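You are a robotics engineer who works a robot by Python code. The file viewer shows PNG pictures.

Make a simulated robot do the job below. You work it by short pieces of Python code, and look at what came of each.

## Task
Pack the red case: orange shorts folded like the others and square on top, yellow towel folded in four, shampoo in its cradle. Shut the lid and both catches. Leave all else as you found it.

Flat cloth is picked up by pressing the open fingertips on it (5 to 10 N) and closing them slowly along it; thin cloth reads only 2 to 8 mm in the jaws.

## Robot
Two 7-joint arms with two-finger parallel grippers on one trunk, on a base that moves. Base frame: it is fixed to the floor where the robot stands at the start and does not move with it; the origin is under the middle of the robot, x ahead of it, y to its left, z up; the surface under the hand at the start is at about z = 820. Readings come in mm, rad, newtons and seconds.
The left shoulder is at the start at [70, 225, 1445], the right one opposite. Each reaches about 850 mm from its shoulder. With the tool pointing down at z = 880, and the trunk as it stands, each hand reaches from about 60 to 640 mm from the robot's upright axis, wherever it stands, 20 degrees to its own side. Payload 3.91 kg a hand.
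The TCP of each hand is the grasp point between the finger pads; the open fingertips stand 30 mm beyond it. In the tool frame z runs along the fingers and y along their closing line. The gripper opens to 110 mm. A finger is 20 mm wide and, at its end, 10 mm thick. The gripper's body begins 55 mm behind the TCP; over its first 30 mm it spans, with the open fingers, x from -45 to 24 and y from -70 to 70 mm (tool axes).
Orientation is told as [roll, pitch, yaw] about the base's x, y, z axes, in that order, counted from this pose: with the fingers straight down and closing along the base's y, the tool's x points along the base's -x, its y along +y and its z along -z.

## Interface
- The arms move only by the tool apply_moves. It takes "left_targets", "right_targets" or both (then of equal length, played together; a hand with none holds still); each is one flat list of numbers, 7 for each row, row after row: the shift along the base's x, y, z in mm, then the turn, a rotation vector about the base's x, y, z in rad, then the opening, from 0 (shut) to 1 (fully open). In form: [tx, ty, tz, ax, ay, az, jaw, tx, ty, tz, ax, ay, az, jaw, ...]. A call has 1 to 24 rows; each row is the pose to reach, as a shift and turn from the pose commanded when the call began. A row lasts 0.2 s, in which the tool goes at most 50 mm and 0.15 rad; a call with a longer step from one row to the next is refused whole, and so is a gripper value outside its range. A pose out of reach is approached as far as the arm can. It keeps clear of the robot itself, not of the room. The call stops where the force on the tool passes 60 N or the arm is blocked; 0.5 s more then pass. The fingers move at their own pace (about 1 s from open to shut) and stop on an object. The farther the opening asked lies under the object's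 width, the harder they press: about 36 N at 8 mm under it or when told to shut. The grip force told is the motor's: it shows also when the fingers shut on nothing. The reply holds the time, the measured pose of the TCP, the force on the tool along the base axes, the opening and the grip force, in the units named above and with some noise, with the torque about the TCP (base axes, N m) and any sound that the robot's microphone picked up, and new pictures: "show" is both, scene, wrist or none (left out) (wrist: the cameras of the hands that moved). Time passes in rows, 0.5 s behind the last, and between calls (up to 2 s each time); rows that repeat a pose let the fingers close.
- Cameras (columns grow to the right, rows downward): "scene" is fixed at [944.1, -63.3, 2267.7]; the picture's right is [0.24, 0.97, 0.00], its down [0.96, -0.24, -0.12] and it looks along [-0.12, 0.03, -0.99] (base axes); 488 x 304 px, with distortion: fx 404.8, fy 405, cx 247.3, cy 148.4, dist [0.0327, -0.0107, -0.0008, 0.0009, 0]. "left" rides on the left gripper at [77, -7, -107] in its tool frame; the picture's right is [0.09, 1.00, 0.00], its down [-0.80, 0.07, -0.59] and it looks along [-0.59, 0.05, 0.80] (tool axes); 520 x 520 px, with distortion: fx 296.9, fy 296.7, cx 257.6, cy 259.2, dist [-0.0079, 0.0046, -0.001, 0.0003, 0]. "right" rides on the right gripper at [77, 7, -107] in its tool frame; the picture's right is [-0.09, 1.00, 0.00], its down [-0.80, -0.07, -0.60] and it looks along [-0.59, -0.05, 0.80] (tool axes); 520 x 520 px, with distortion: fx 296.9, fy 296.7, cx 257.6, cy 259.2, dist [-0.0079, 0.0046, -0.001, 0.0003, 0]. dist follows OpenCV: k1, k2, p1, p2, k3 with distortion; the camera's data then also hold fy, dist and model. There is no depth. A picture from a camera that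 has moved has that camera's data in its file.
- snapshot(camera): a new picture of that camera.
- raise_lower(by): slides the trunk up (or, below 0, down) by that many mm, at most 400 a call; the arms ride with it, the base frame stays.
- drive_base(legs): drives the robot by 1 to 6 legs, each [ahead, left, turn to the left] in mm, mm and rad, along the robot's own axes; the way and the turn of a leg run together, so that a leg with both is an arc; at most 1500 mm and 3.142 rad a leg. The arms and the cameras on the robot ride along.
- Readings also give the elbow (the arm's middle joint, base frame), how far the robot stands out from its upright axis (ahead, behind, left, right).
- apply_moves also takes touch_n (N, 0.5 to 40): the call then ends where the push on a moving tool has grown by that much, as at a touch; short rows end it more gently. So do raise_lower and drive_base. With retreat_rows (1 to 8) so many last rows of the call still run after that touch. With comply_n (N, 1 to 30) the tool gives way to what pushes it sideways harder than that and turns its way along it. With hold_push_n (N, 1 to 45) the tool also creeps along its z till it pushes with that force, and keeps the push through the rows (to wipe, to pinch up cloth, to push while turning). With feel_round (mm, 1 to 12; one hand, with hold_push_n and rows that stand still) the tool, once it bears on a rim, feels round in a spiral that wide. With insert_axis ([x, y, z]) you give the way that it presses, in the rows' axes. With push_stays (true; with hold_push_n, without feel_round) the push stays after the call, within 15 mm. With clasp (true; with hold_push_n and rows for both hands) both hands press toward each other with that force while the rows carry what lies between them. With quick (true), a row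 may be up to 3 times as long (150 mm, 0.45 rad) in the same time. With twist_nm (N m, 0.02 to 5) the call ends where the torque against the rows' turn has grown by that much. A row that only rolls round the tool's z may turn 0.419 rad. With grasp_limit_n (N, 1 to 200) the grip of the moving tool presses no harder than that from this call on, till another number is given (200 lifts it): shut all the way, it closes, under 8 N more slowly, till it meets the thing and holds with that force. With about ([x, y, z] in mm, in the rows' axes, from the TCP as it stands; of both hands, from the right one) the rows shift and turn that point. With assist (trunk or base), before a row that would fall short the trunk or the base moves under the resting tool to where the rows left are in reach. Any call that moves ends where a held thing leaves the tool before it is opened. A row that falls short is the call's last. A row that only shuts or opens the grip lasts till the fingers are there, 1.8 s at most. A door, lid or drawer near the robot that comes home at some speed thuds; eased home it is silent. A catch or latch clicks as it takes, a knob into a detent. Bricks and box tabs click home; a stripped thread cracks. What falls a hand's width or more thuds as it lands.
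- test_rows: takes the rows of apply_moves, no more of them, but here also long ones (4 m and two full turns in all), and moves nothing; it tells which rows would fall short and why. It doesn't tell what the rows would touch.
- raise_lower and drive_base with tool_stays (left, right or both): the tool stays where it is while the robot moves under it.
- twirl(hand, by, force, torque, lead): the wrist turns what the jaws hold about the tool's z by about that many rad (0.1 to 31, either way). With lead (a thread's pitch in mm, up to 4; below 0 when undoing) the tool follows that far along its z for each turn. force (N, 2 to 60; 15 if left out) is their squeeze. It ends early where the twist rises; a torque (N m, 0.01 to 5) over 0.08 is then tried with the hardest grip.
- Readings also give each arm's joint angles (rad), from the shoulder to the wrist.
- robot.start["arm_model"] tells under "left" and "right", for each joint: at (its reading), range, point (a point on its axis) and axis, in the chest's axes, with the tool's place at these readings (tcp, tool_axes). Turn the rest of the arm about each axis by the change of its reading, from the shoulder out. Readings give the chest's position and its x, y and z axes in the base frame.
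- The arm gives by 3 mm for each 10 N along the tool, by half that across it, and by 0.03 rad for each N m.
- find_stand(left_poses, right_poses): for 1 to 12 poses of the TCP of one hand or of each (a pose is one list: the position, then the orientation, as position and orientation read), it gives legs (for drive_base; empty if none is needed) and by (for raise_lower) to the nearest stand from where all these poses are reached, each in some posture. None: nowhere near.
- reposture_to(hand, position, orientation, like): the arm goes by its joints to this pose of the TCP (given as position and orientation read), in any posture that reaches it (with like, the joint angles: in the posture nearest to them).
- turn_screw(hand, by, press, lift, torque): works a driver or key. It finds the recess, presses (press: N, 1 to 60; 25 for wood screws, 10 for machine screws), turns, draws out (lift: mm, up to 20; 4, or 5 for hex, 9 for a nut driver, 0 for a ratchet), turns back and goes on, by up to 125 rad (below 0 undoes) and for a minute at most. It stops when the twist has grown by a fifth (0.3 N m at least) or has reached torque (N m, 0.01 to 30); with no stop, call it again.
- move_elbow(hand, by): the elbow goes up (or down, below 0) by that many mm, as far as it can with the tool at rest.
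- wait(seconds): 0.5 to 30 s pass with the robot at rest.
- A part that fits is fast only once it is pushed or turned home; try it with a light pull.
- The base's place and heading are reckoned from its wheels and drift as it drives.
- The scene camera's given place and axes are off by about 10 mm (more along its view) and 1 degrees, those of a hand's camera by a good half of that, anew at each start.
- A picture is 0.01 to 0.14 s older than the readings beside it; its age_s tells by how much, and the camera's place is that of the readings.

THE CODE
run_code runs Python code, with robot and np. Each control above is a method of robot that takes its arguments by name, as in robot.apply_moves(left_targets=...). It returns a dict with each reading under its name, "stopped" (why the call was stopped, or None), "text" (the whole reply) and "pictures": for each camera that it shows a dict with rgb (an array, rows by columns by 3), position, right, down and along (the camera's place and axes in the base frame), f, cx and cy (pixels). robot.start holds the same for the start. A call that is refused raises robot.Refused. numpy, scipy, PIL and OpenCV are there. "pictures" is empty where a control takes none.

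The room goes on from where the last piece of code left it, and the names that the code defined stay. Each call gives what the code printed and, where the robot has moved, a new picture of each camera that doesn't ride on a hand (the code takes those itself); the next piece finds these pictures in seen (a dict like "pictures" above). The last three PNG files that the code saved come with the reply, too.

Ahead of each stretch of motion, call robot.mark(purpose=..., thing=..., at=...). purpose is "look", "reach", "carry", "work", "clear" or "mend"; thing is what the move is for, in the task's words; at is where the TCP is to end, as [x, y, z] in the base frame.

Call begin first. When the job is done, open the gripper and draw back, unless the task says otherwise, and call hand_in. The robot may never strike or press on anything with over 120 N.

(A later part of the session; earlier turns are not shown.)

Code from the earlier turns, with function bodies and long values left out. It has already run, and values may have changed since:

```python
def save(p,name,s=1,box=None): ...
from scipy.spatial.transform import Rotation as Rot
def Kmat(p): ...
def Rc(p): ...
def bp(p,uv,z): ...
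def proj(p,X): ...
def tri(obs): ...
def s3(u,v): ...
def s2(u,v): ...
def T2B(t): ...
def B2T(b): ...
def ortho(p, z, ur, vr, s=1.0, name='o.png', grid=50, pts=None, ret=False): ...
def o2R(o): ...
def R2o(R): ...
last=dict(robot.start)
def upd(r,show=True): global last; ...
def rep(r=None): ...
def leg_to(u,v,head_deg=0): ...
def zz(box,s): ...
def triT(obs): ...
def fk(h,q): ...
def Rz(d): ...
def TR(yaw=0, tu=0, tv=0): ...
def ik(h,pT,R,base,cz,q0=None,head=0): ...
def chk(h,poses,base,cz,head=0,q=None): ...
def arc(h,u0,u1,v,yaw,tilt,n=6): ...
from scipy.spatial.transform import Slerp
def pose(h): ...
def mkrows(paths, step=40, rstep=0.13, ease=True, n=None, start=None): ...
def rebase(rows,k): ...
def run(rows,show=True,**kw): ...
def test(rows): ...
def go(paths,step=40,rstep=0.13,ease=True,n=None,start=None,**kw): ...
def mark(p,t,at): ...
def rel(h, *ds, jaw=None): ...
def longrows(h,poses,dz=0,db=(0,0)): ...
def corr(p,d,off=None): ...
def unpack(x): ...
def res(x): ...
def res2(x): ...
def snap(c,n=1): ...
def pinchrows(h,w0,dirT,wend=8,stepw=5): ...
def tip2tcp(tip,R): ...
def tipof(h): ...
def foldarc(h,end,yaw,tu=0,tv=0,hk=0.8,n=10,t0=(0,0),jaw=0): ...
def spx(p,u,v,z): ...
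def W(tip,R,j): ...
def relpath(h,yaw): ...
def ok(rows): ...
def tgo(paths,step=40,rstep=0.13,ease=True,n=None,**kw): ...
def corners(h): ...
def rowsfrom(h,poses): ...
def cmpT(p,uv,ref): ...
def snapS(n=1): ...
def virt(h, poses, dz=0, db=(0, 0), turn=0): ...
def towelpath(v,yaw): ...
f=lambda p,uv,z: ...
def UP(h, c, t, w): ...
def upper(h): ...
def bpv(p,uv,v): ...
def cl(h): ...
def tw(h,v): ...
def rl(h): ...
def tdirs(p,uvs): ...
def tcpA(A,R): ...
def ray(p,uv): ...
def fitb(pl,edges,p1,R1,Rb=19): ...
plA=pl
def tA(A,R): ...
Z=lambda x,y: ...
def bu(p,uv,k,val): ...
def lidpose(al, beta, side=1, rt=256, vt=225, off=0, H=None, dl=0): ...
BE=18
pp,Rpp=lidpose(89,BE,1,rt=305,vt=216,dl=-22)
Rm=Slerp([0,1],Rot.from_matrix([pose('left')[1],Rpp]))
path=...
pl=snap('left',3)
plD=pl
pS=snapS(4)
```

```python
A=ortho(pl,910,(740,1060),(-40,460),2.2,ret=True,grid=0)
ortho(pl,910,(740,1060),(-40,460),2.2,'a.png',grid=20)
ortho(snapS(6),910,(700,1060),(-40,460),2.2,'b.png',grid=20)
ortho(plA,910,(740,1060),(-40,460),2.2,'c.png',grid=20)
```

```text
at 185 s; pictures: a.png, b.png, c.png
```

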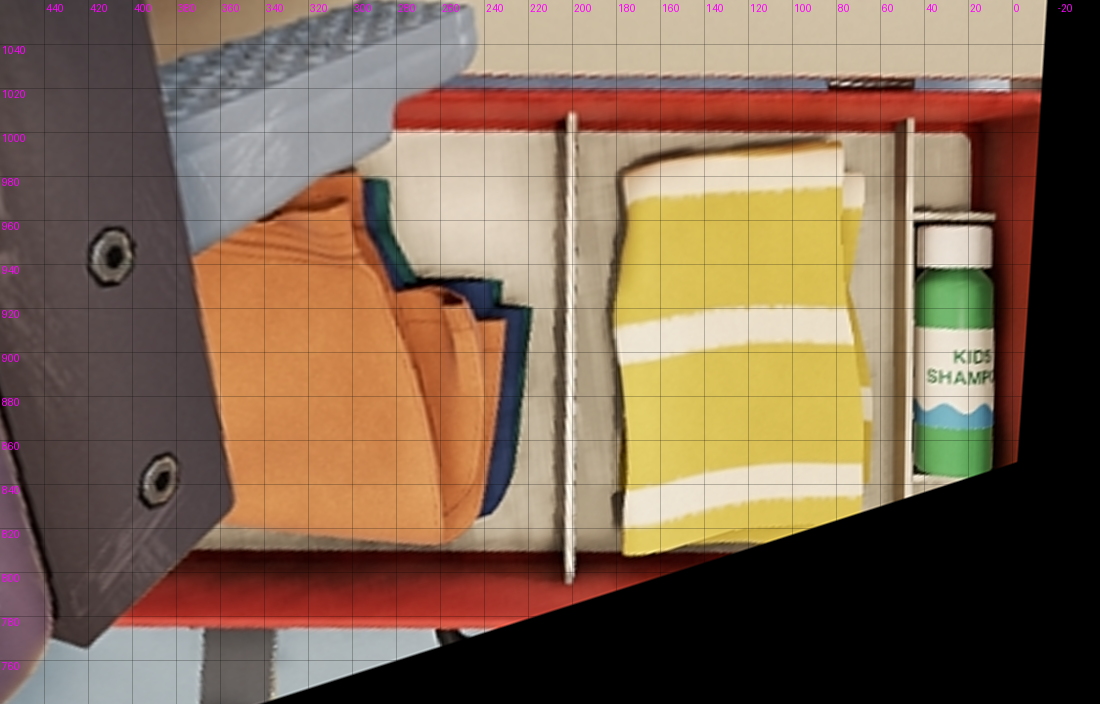

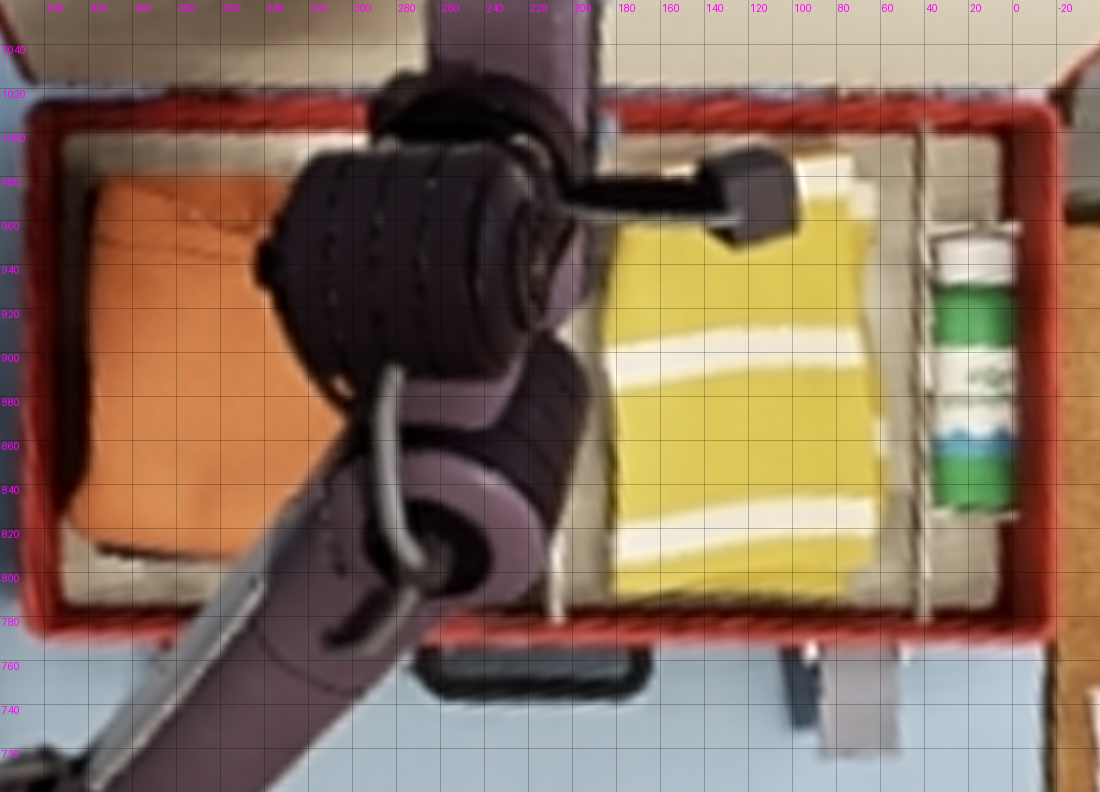

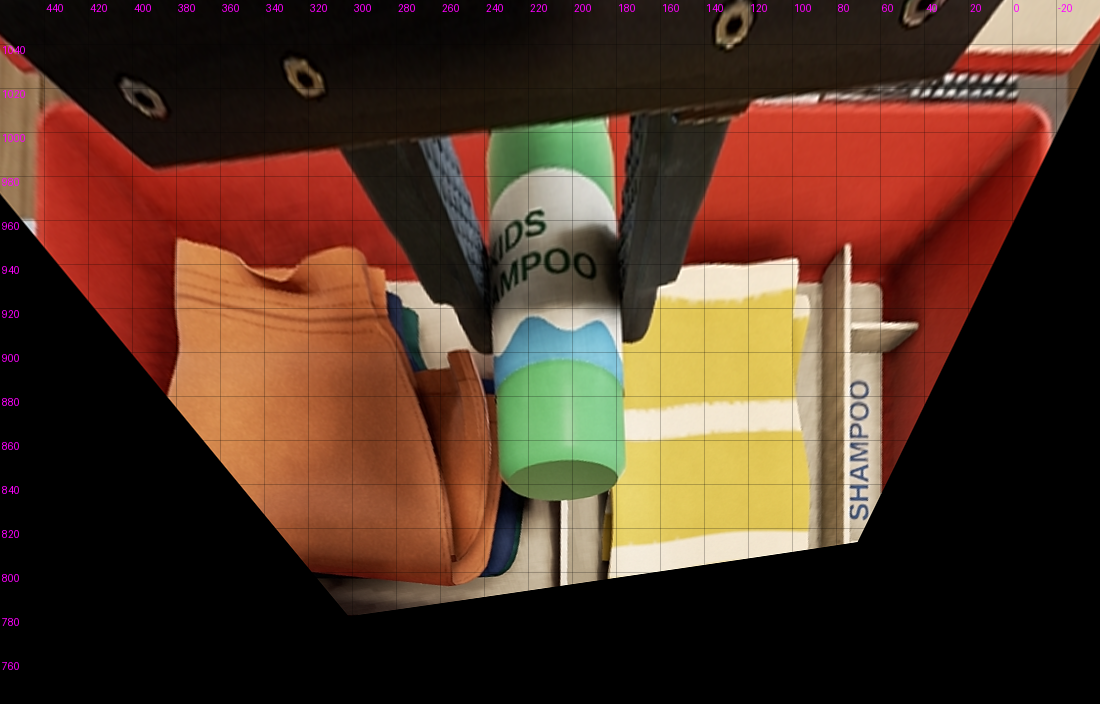

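```python
HU,HZ=1019.,911.
def LP(al,rt,dl,jaw,off=6): 
    p,R=lidpose(al,BE,1,rt=rt,vt=214,off=off,dl=dl);return (p,R,jaw)
ins=[LP(94,287,-21,0.38,off=8),LP(97,246,-21,0.36)]
swing=[LP(92,246,-17,0.26),LP(85,246,-12,0.21),LP(75,246,-5,0.17),LP(65,247,1,0.15),LP(55,248,6,0.15),LP(45,250,9,0.15),LP(35,252,10,0.15),LP(25,254,10,0.15),LP(15,255,10,0.15),LP(5,255.5,10,0.15)]
end=[LP(-2,255.5,11,0.15)]
for w in ins+swing+end: print(w[0].round(1),(w[0]+30*w[1][:,2]).round(1))
rows=mkrows({'left':ins+swing+end},step=30);print(len(rows['left']),ok(rows))
if ok(rows):
    mark('reach','lid',ins[-1][0])
    r=tgo({'left':ins},step=25)
    pl=snap('left',2);save(pl,'l.png',2);plE=pl
```

```text
[1038.7  223.3 1224. ] [1047.   214.  1196.7]
[1048.   223.3 1182.1] [1054.9  214.  1154.4]
[1026.2  223.3 1184.2] [1033.6  214.  1156.6]
[ 995.2  223.3 1183.9] [1003.5  214.  1156.6]
[ 951.4  223.3 1177. ] [ 961.1  214.  1150.2]
[ 908.4  223.3 1163.5] [ 920.1  214.  1137.4]
[ 867.8  223.3 1142.5] [ 881.7  214.  1117.6]
[ 829.7  223.3 1115.1] [ 846.5  214.  1092. ]
[ 795.8  223.3 1080.6] [ 816.   214.  1060.5]
[ 768.   223.3 1040.1] [ 791.3  214.  1023.8]
[748.4 223.3 994.9] [774.2 214.  982.8]
[737.4 223.3 946.6] [765.  214.  939.2]
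[735.3 223.3 912.5] [763.4 214.  908.1]
21 True
rows 6
t=186.1 stopped=None
 left T[1047.6  223.5 1182.3] z[0.23, -0.31, -0.92] y[-0.97, 0.0, -0.25] F[-0.6  1.3  1. ] open 41.0 grip 0.0 q[0.51, 0.08, 0.17, 1.62, 0.7, -1.84, 1.31]
 right T[ 673.5 -173.2 1030.7] z[0.14, -0.1, -0.98] y[0.8, -0.57, 0.18] F[ 0.4 -0.1  1.7] open 42.9 grip 0.1 q[0.15, 0.03, -0.15, 1.68, 0.36, -1.65, 1.35]
 base T[368.6 297.9] head -35.6 chest z 1444
  > left joints allow a turn about the tool's z of: [1.222, -2.094]
at 186 s; pictures: scene, l.png
```

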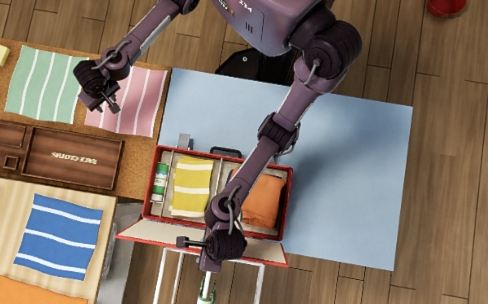

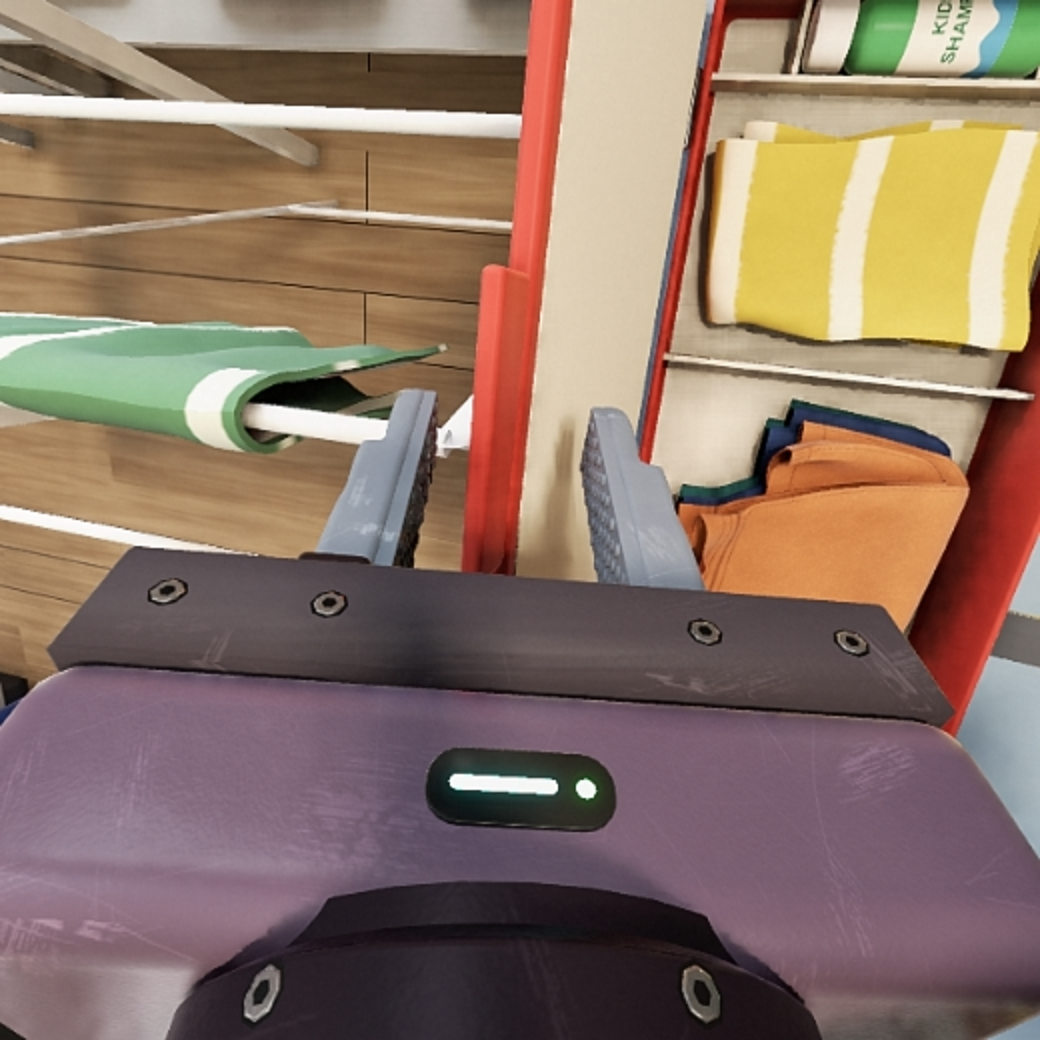

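```python
save(plE,'a.png',8,(225,115,290,175))
for nm,a_,b_ in [('top outer',(212.9,135.8),s2(483,266)),('top inner',(219.9,135.8),s2(503,266)),('base inner',(233.3,139.1),s2(528,276))]:
    q=triT([(plD,a_),(plE,b_)]);print(nm,q)
```

```text
top outer (array([ 844.2,  129.3, 1453. ]), [array([-122.4,  146.9]), array([-221.5,   97.4])])
top inner (array([ 844.2,  129.3, 1453. ]), [array([-129.4,  146.9]), array([-231.5,   97.4])])
base inner (array([ 844.2,  129.3, 1453. ]), [array([-142.8,  143.6]), array([-244. ,   92.4])])
at 186 s; pictures: a.png
```

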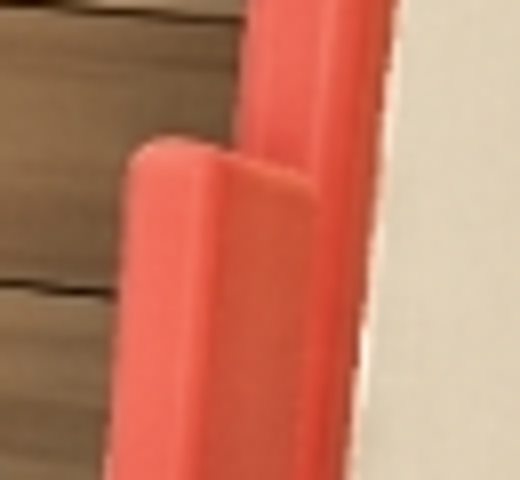

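```python
def tri2(L):
    A=np.zeros((3,3));b=np.zeros(3);R_=[ray(p,uv) for p,uv in L]
    for o,d in R_:
        M=np.eye(3)-np.outer(d,d);A+=M;b+=M@o
    x=np.linalg.solve(A,b);return x,[round(float(np.linalg.norm(np.cross(x-o,d))),1) for o,d in R_]
E=lambda x,y:(x/8+225-0.44,y/8+115-0.44)
for nm,a_,b_ in [('top outer',(212.9,135.8),E(130,140)),('top inner',(219.9,135.8),E(222,150)),('base inner',(233.3,139.1),E(322,180)),('lid outer',(228.2,130),E(243,100)),('lid inner',(237,130),E(345,100))]:
    q,e=tri2([(plD,a_),(plE,b_)]);d=q-[HU,0,HZ];al=np.radians(97)
    print(nm,q,e,'r %.1f off %.1f'%(-d[0]*np.cos(al)+d[2]*np.sin(al),d[0]*np.sin(al)+d[2]*np.cos(al)))
```

```text
top outer [1059.   174.5 1179.1] [0.0, 0.0] r 271.0 off 7.0
top inner [1054.   174.3 1178.4] [0.2, 0.2] r 269.7 off 2.2
base inner [1051.7  174.6 1162.7] [0.0, 0.0] r 253.8 off 1.8
lid outer [1057.8  169.4 1159.7] [0.9, 0.9] r 251.6 off 8.2
lid inner [1051.9  168.7 1157.1] [0.9, 0.9] r 248.3 off 2.7
at 186 s; pictures: none, as the robot has not moved
```

```python
swing=[LP(92,247,-17,0.26,5),LP(85,247,-12,0.21,5),LP(75,247,-5,0.18,5),LP(65,248,1,0.15,5),LP(55,249,6,0.15,5),LP(45,251,9,0.15,5),LP(35,253,10,0.15,5),LP(25,255,10,0.15,5),LP(15,256,10,0.15,5),LP(5,256,10,0.15,5)]
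p,R=pose('left')
first=[((p+swing[0][0])/2+[0,0,0.3],Slerp([0,1],Rot.from_matrix([R,swing[0][1]]))(0.5).as_matrix(),0.29)]
rows=mkrows({'left':first+swing},step=24,rstep=0.1);print(len(rows['left']))
assert ok(rows)
mark('work','lid',swing[-1][0])
r=run(rows,grasp_limit_n=200)
pl=snap('left',2);save(pl,'l.png',2);plF=pl
pS=snapS(4);save(pS,'s.png',5,(105,100,325,280))
```

```text
20
rows 20
t=190.5 stopped=None
 left T[736.  222.6 945.8] z[0.92, -0.31, -0.25] y[-0.26, -0.0, -0.96] F[ 1.9 -1.8  2.3] open 17.0 grip 0.8 q[-0.46, 0.2, -0.79, 1.54, 1.12, 0.15, 2.01]
 right T[ 673.  -173.8 1030.7] z[0.14, -0.1, -0.98] y[0.8, -0.57, 0.18] F[ 0.2 -0.4  1.4] open 42.9 grip 0.0 q[0.15, 0.03, -0.15, 1.67, 0.36, -1.64, 1.35]
 base T[368.6 297.9] head -35.6 chest z 1444
  > left joints allow a turn about the tool's z of: [5.061, -1.222]
at 191 s; pictures: scene, l.png, s.png
```

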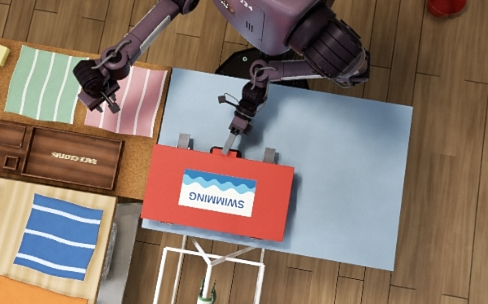

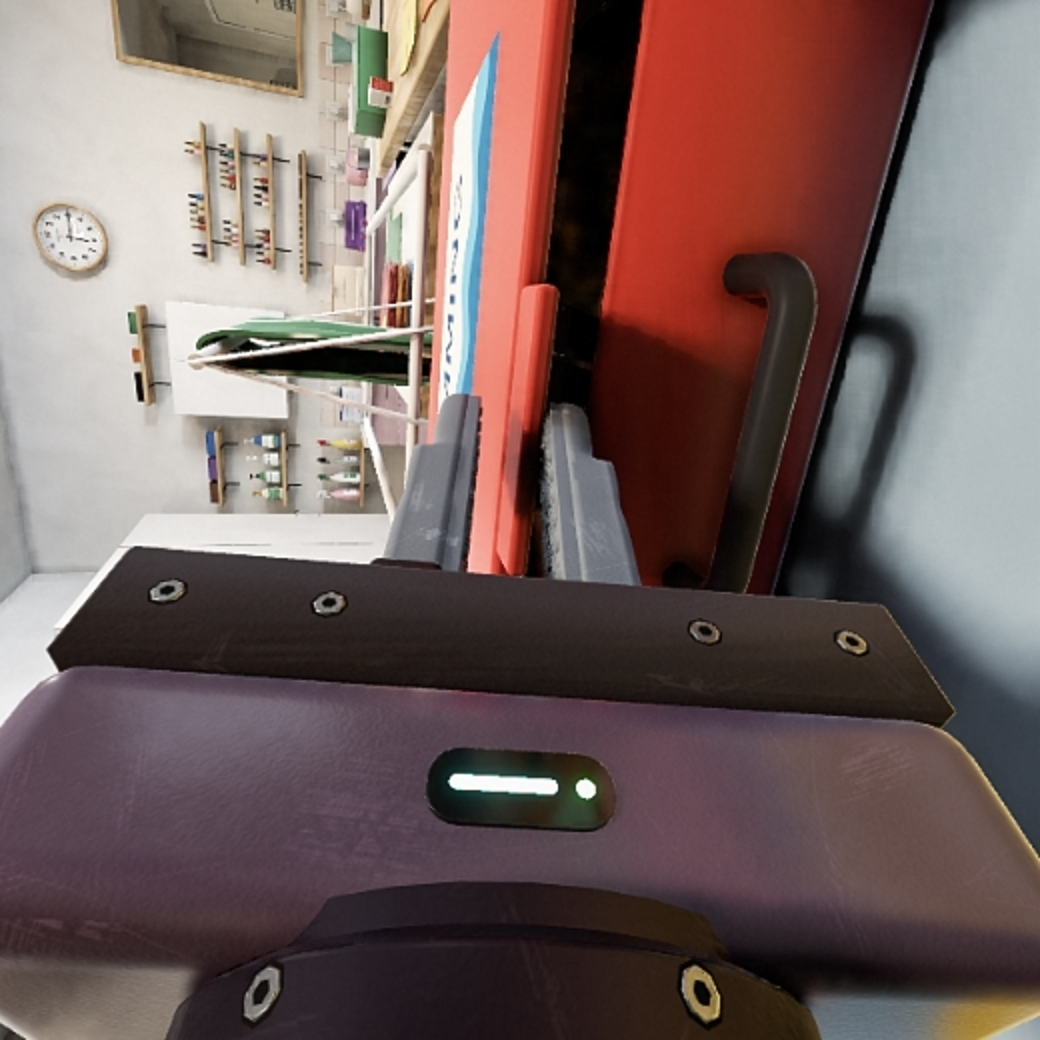

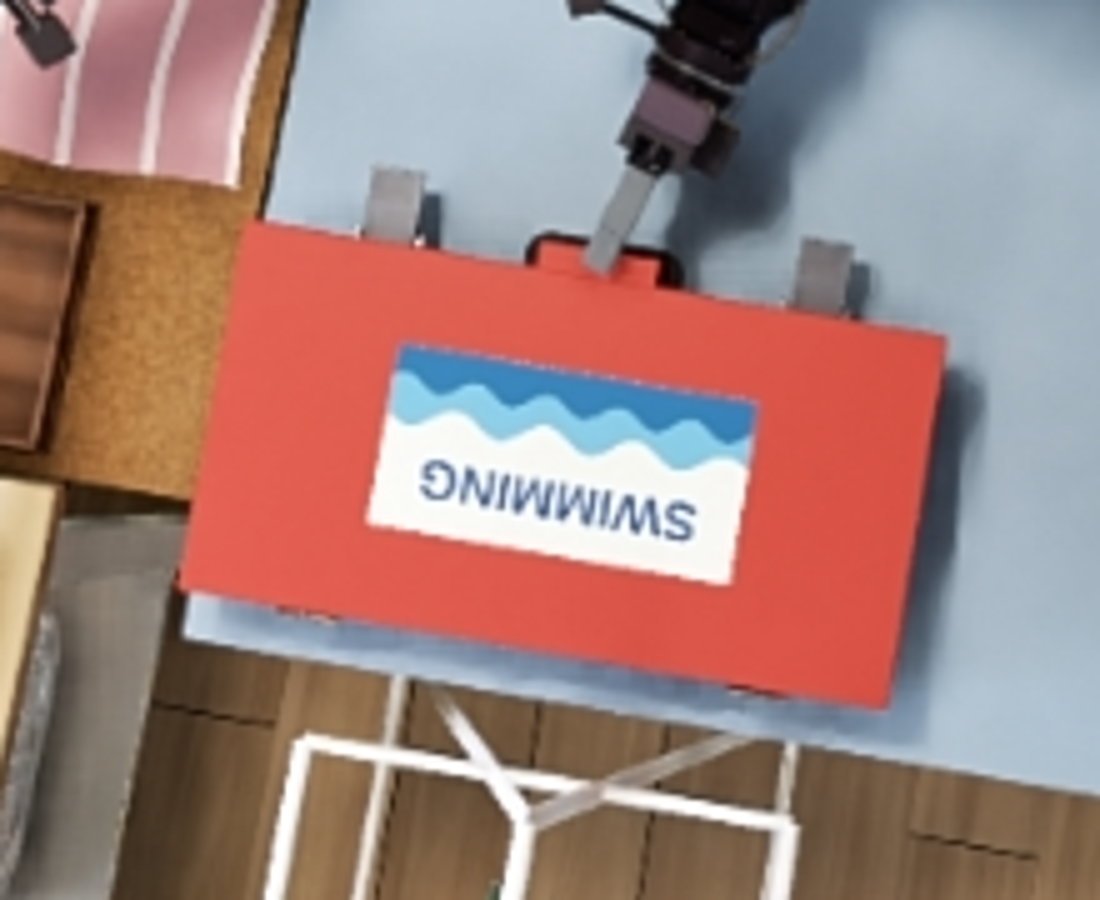

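```python
e=[LP(1.5,256,12,0.15,5),LP(-0.5,256,14,0.15,5),LP(-2.4,256,16,0.15,5)]
mark('work','lid',e[-1][0])
r=tgo({'left':e},step=5,touch_n=6)
print(tipof('left'))
pl=snap('left',2);save(pl,'l.png',2);plG=pl
pS=snapS(4);save(pS,'s.png',5,(105,100,325,280))
```

```text
rows 9
t=192.8 stopped=stopped in row 9 (left hand): the force on the tool changed by as much as was asked; the commanded pose now lies on the row's line, as far along as the tool got
 left T[735.9 223.5 918.8] z[0.93, -0.31, -0.22] y[-0.23, -0.0, -0.97] F[ 4.  -1.7  5.3] open 17.0 grip 0.4 q[-0.43, 0.14, -0.76, 1.38, 1.12, 0.24, 2.08]
 right T[ 673.4 -173.5 1030.6] z[0.14, -0.1, -0.98] y[0.8, -0.57, 0.18] F[-0.1 -0.2  0.9] open 42.9 grip 0.0 q[0.15, 0.03, -0.15, 1.67, 0.36, -1.64, 1.35]
 base T[368.6 297.9] head -35.6 chest z 1444
  > left joints allow a turn about the tool's z of: [5.236, -1.222]
  > stopped in row 9 (left hand): the force on the tool changed by as much as was asked; the commanded pose now lies on the row's line, as far along as the tool got
[763.6 214.2 912.2]
at 193 s; pictures: scene, l.png, s.png
```

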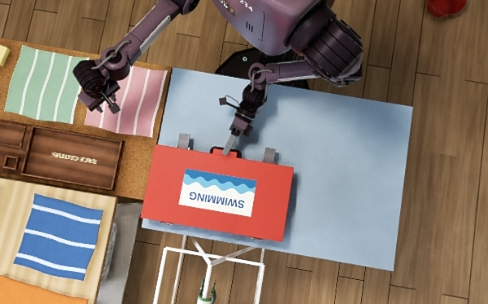

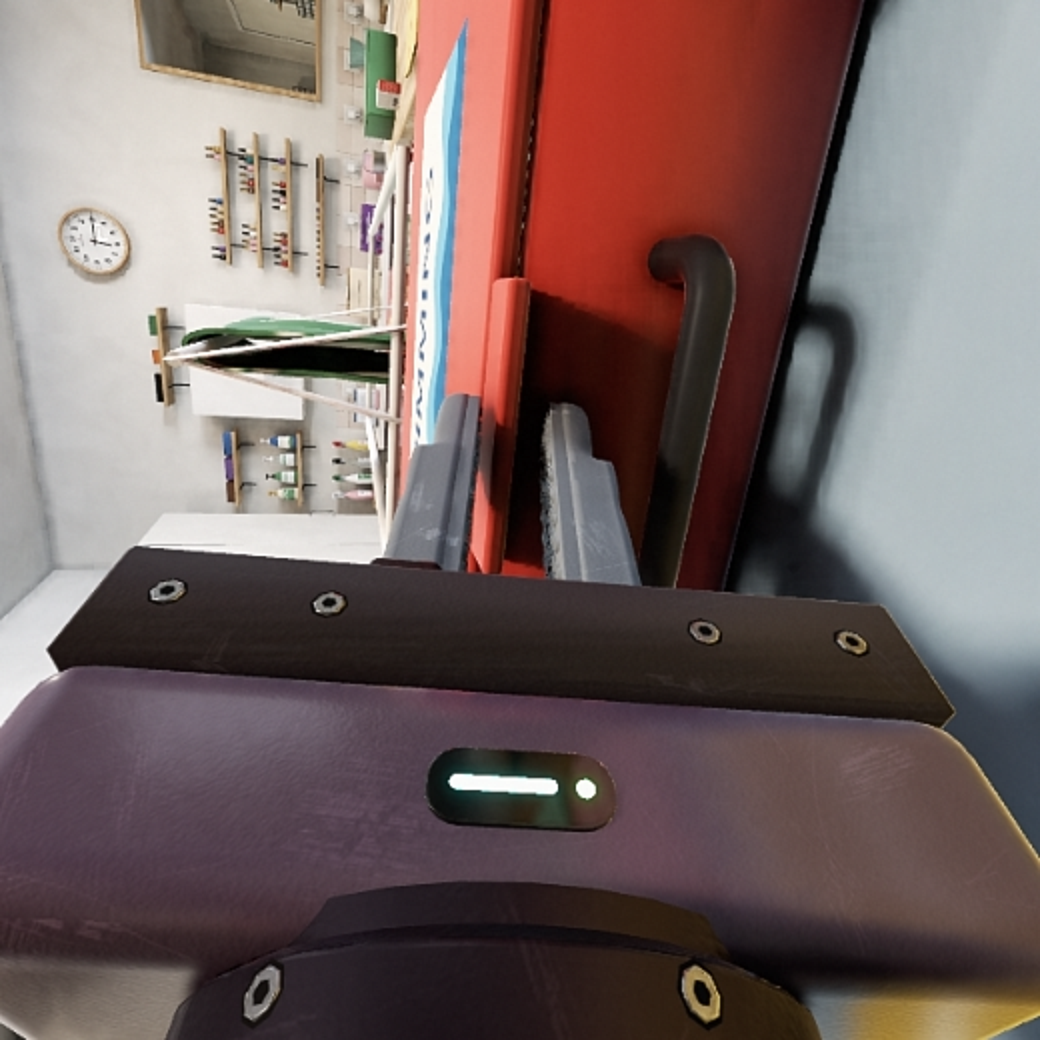

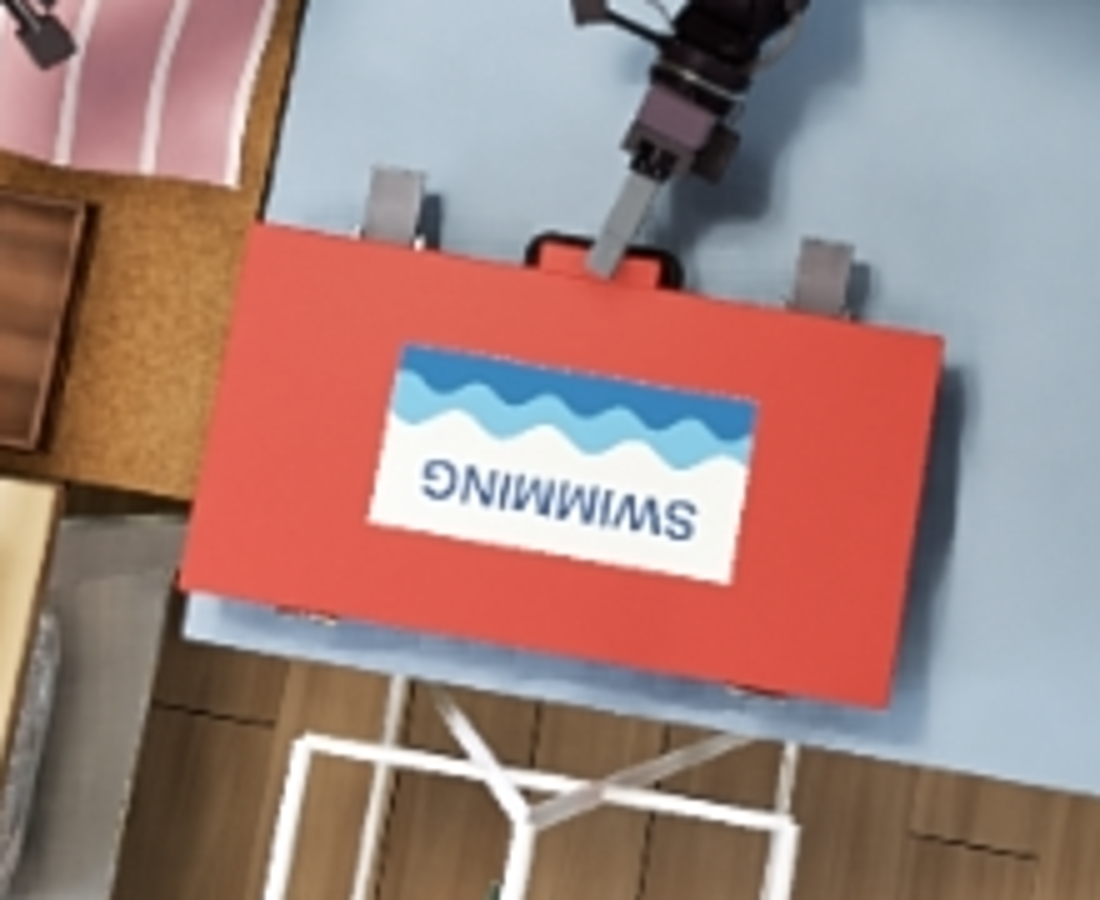

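```python
pS=snapS(6);ortho(pS,880,(690,800),(20,420),3,'o.png',grid=20)
Rk=TR(0,55)
def CP(u,v,z,R=Rk,jaw=0.12):
    # pose from the fingertips' upper corner
    tip=np.array([u,v,z],float)-10*R[:,0];return (tip-30*R[:,2],R,jaw)
print(Rk.round(2))
pr0,Rr0=pose('right')
Sl=Slerp([0,1],Rot.from_matrix([Rr0,Rk]))
preR=CP(690,64,880)
pathR=[(np.array([665,-70,990.]),Sl(0.5).as_matrix(),0.3),(np.array([650,40,925.]),Sl(0.93).as_matrix(),0.15),preR]
arcR=[CP(730,64,850),CP(736,64,890),CP(766,64,912)]
rows=mkrows({'right':pathR+arcR});print(len(rows['right']),ok(rows))
chk('right',[(w[0].round(),w[1]) for w in pathR+arcR],(368.6,297.9),1444,-35.6)
print(B2T(last['left_elbow']))
```

```text
[[-0.6  0.   0.8]
 [ 0.   1.   0. ]
 [-0.8  0.  -0.6]]
22 True
r [665. -70. 990.] err 0.0 0.000 [-0.19, 0.4, -0.5, 1.91, 0.13, -0.98, 1.08] elbow [ 207.   14. 1166.]
r [650.  40. 925.] err 0.0 0.000 [-0.19, 0.58, -0.88, 1.75, 0.24, -0.33, 0.46] elbow [ 180.  -22. 1187.]
r [671.  64. 905.] err 0.0 0.000 [-0.1, 0.52, -0.96, 1.63, 0.22, -0.26, 0.36] elbow [ 206.  -19. 1176.]
r [711.  64. 875.] err 0.0 0.000 [0.0, 0.39, -0.98, 1.41, 0.19, -0.21, 0.37] elbow [ 250.   -5. 1160.]
r [717.  64. 915.] err 0.0 0.000 [-0.0, 0.44, -0.97, 1.57, 0.18, -0.32, 0.37] elbow [ 241.  -16. 1166.]
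r [747.  64. 937.] err 0.0 0.000 [0.06, 0.4, -0.96, 1.57, 0.14, -0.39, 0.38] elbow [ 261.  -17. 1163.]
[ 482.4  524.4 1166. ]
at 193 s; pictures: scene, o.png
```

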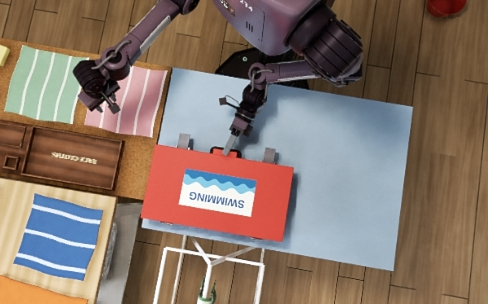

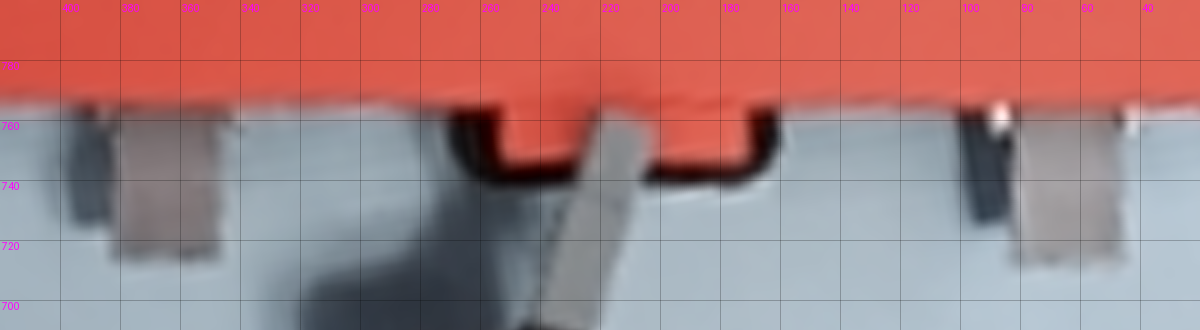

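```python
mark('reach','right catch',arcR[0][0])
r=tgo({'right':pathR},step=42,rstep=0.135)
pr=snap('right',2);save(pr,'r.png',2);prA=pr
```

```text
rows 18
t=196.9 stopped=None
 left T[735.2 223.4 918.8] z[0.93, -0.31, -0.22] y[-0.23, -0.0, -0.97] F[ 3.7 -1.6  5.2] open 17.0 grip 0.2 q[-0.43, 0.13, -0.76, 1.38, 1.12, 0.24, 2.08]
 right T[670.4  64.3 905.8] z[0.82, -0.0, -0.57] y[0.0, 1.0, 0.0] F[0.8 1.3 4.6] open 14.1 grip 0.1 q[-0.09, 0.52, -1.01, 1.63, 0.26, -0.27, 0.36]
 base T[368.6 297.9] head -35.6 chest z 1444
  > right joints allow a turn about the tool's z of: [3.142, -4.363]
at 197 s; pictures: scene, r.png
```

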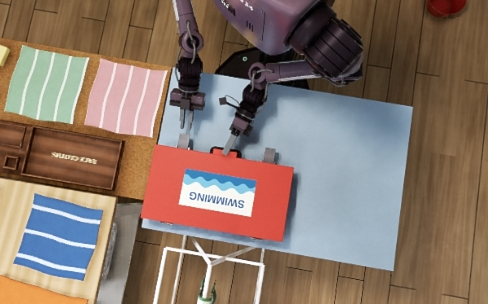

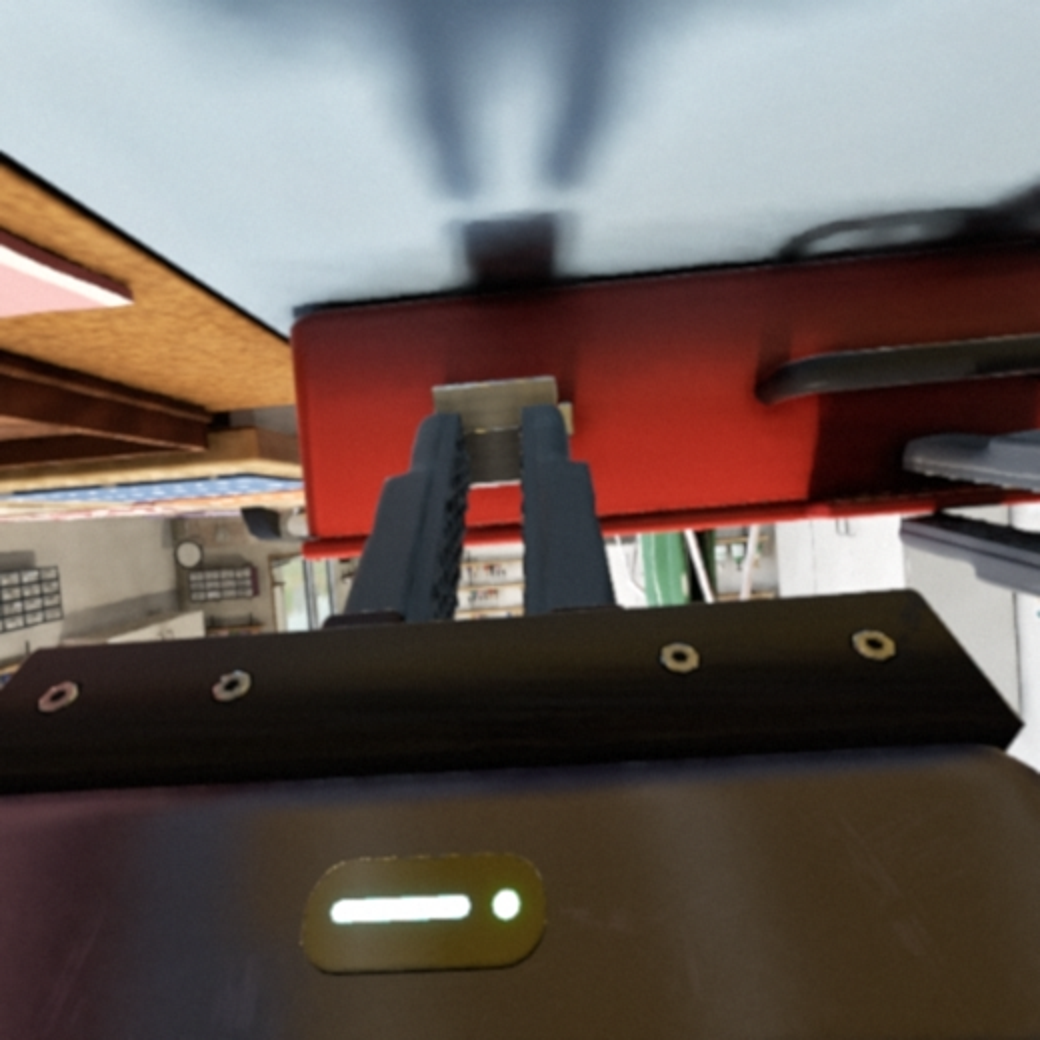

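```python
save(pr,'a.png',8,(200,170,305,260))
for nm,uv in [('bottom L',(433,387)),('bottom R',(556,377)),('mid',(495,430)),('top',(495,484)),('hinge R lo',(571,401)),('hinge R hi',(573,433))]:
    print(nm,[bu(pr,s2(*uv),0,u).round(1).tolist() for u in ((708,712,716,720) if 'hinge' not in nm else (760,766,770))])
print('case foot',bu(pr,s2(500,294),2,820),'lid front top',bu(pr,s2(495,543),0,768),'lid front bottom',bu(pr,s2(495,527),0,768))
```

```text
bottom L [[708.0, 47.4, 869.1], [712.0, 46.7, 868.2], [716.0, 46.1, 867.4], [720.0, 45.4, 866.5]]
bottom R [[708.0, 82.3, 869.6], [712.0, 82.4, 868.8], [716.0, 82.6, 867.9], [720.0, 82.7, 867.1]]
mid [[708.0, 63.9, 882.8], [712.0, 63.6, 882.3], [716.0, 63.3, 881.7], [720.0, 63.0, 881.2]]
top [[708.0, 62.6, 898.0], [712.0, 62.3, 897.8], [716.0, 62.0, 897.6], [720.0, 61.6, 897.5]]
hinge R lo [[760.0, 88.8, 867.9], [766.0, 89.2, 866.9], [770.0, 89.4, 866.2]]
hinge R hi [[760.0, 88.6, 879.6], [766.0, 88.9, 878.9], [770.0, 89.2, 878.5]]
case foot [777.9  65.4 820. ] lid front top [768.   55.8 918.1] lid front bottom [768.   56.3 911.9]
at 197 s; pictures: a.png
```

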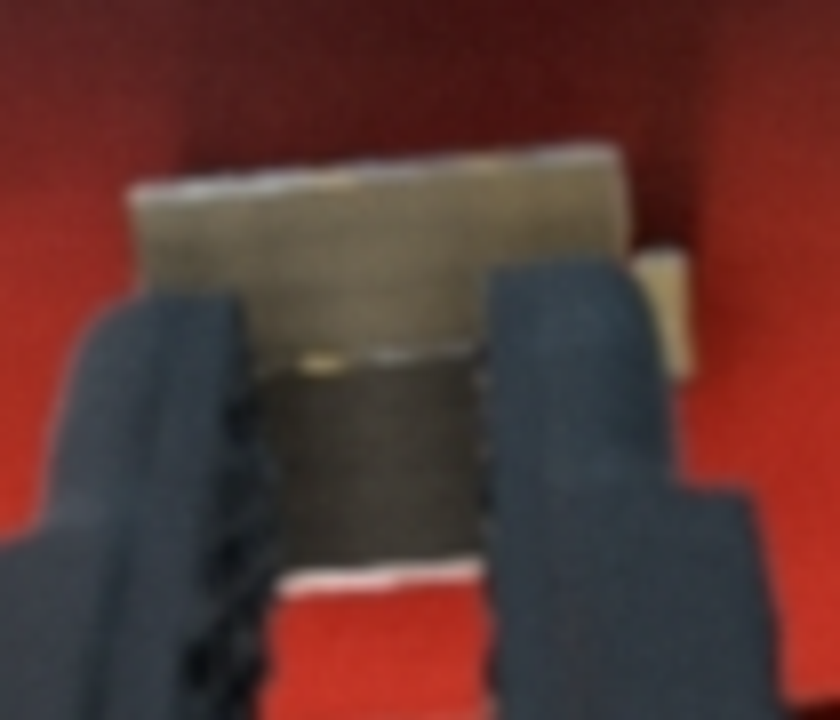

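```python
def CP(u,v,z,R=Rk,jaw=0.12):
    # pose from the fingertips' upper corner (the tool's x points down)
    tip=np.array([u,v,z],float)+10*R[:,0];return (tip-30*R[:,2],R,jaw)
def arc(v,R=Rk): return [CP(u,v,z,R) for u,z in [(703,872),(713,860),(724,859),(728,873),(731,888),(739,900),(752,909)]]
mark('work','right catch',CP(765,64.5,911)[0])
r=tgo({'right':arc(64.5)},step=13)
pr=snap('right',2);save(pr,'r.png',2);prB=pr
pS=snapS(4);save(pS,'s.png',7,(130,100,305,190))
```

```text
rows 11
t=199.4 stopped=None
 left T[735.3 223.5 918.8] z[0.93, -0.31, -0.22] y[-0.23, -0.0, -0.97] F[ 3.  -1.5  5.6] open 17.0 grip 0.4 q[-0.43, 0.13, -0.76, 1.37, 1.12, 0.24, 2.08]
 right T[722.7  64.4 917.9] z[0.82, 0.0, -0.58] y[-0.0, 1.0, -0.0] F[-0.   1.8  4.3] open 14.1 grip 0.1 q[0.02, 0.42, -1.01, 1.56, 0.2, -0.35, 0.38]
 base T[368.6 297.9] head -35.6 chest z 1445
  > right joints allow a turn about the tool's z of: [2.443, -4.538]
at 199 s; pictures: scene, r.png, s.png
```

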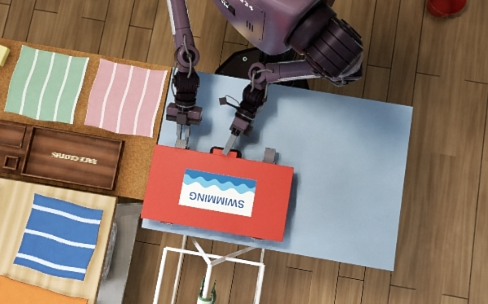

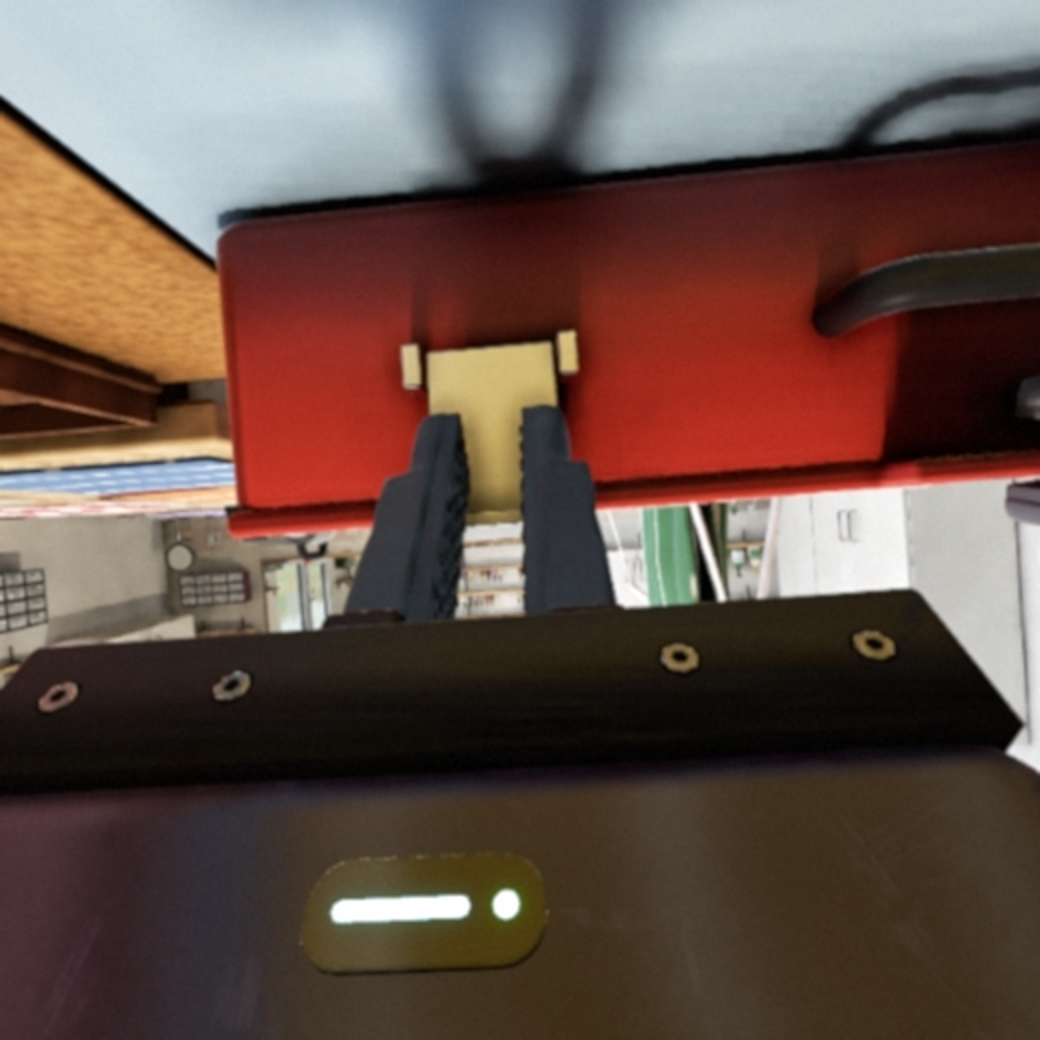

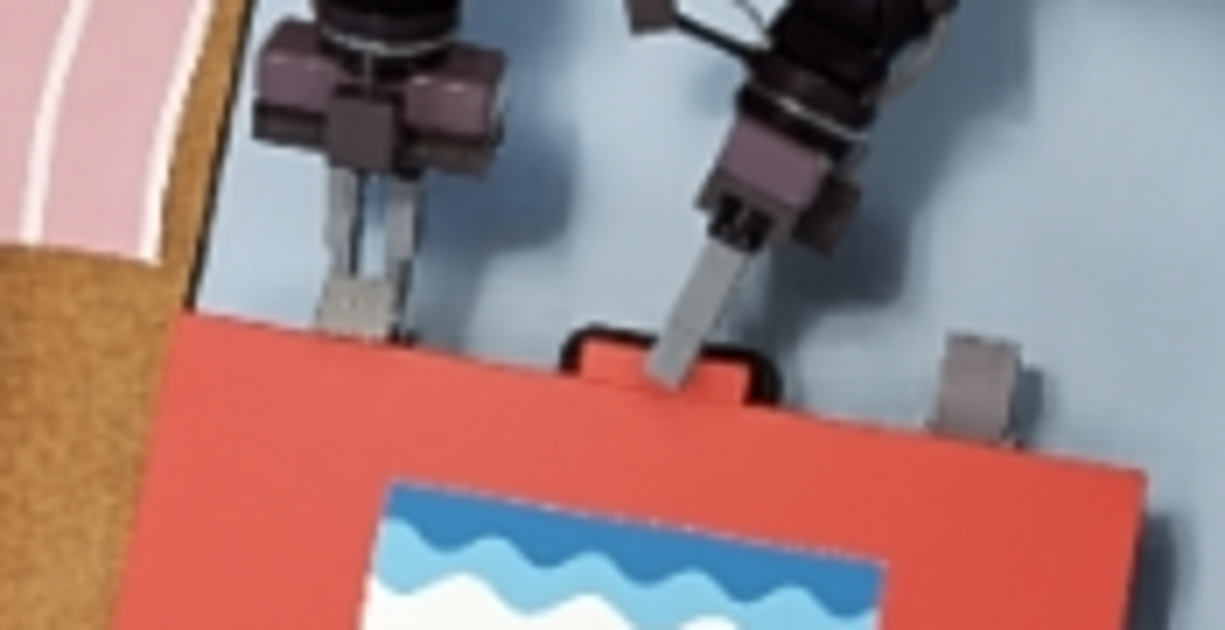

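```python
r=tgo({'right':[CP(760,64.5,910.5),CP(769,64.5,910.5)]},step=3.5,touch_n=12)
p,R=pose('right');print('corner',p+30*R[:,2]-10*R[:,0])
pr=snap('right',2);save(pr,'r.png',2);prC=pr
pS=snapS(4);save(pS,'s.png',7,(130,100,305,190))
```

```text
rows 7
t=201.3 stopped=None
 left T[734.6 223.2 918.9] z[0.93, -0.31, -0.22] y[-0.23, -0.0, -0.97] F[ 3.3 -1.4  4.2] open 17.0 grip 0.7 q[-0.43, 0.13, -0.76, 1.37, 1.12, 0.24, 2.08]
 right T[732.5  64.5 917.9] z[0.82, 0.01, -0.58] y[-0.01, 1.0, 0.0] F[-6.1  2.5  3.9] open 14.1 grip 0.2 q[0.05, 0.4, -1.0, 1.53, 0.18, -0.35, 0.38]
 base T[368.5 298. ] head -35.6 chest z 1445
  > right joints allow a turn about the tool's z of: [2.269, -4.538]
  > heard: click
corner [762.8  64.7 908.7]
at 201 s; pictures: scene, r.png, s.png
```

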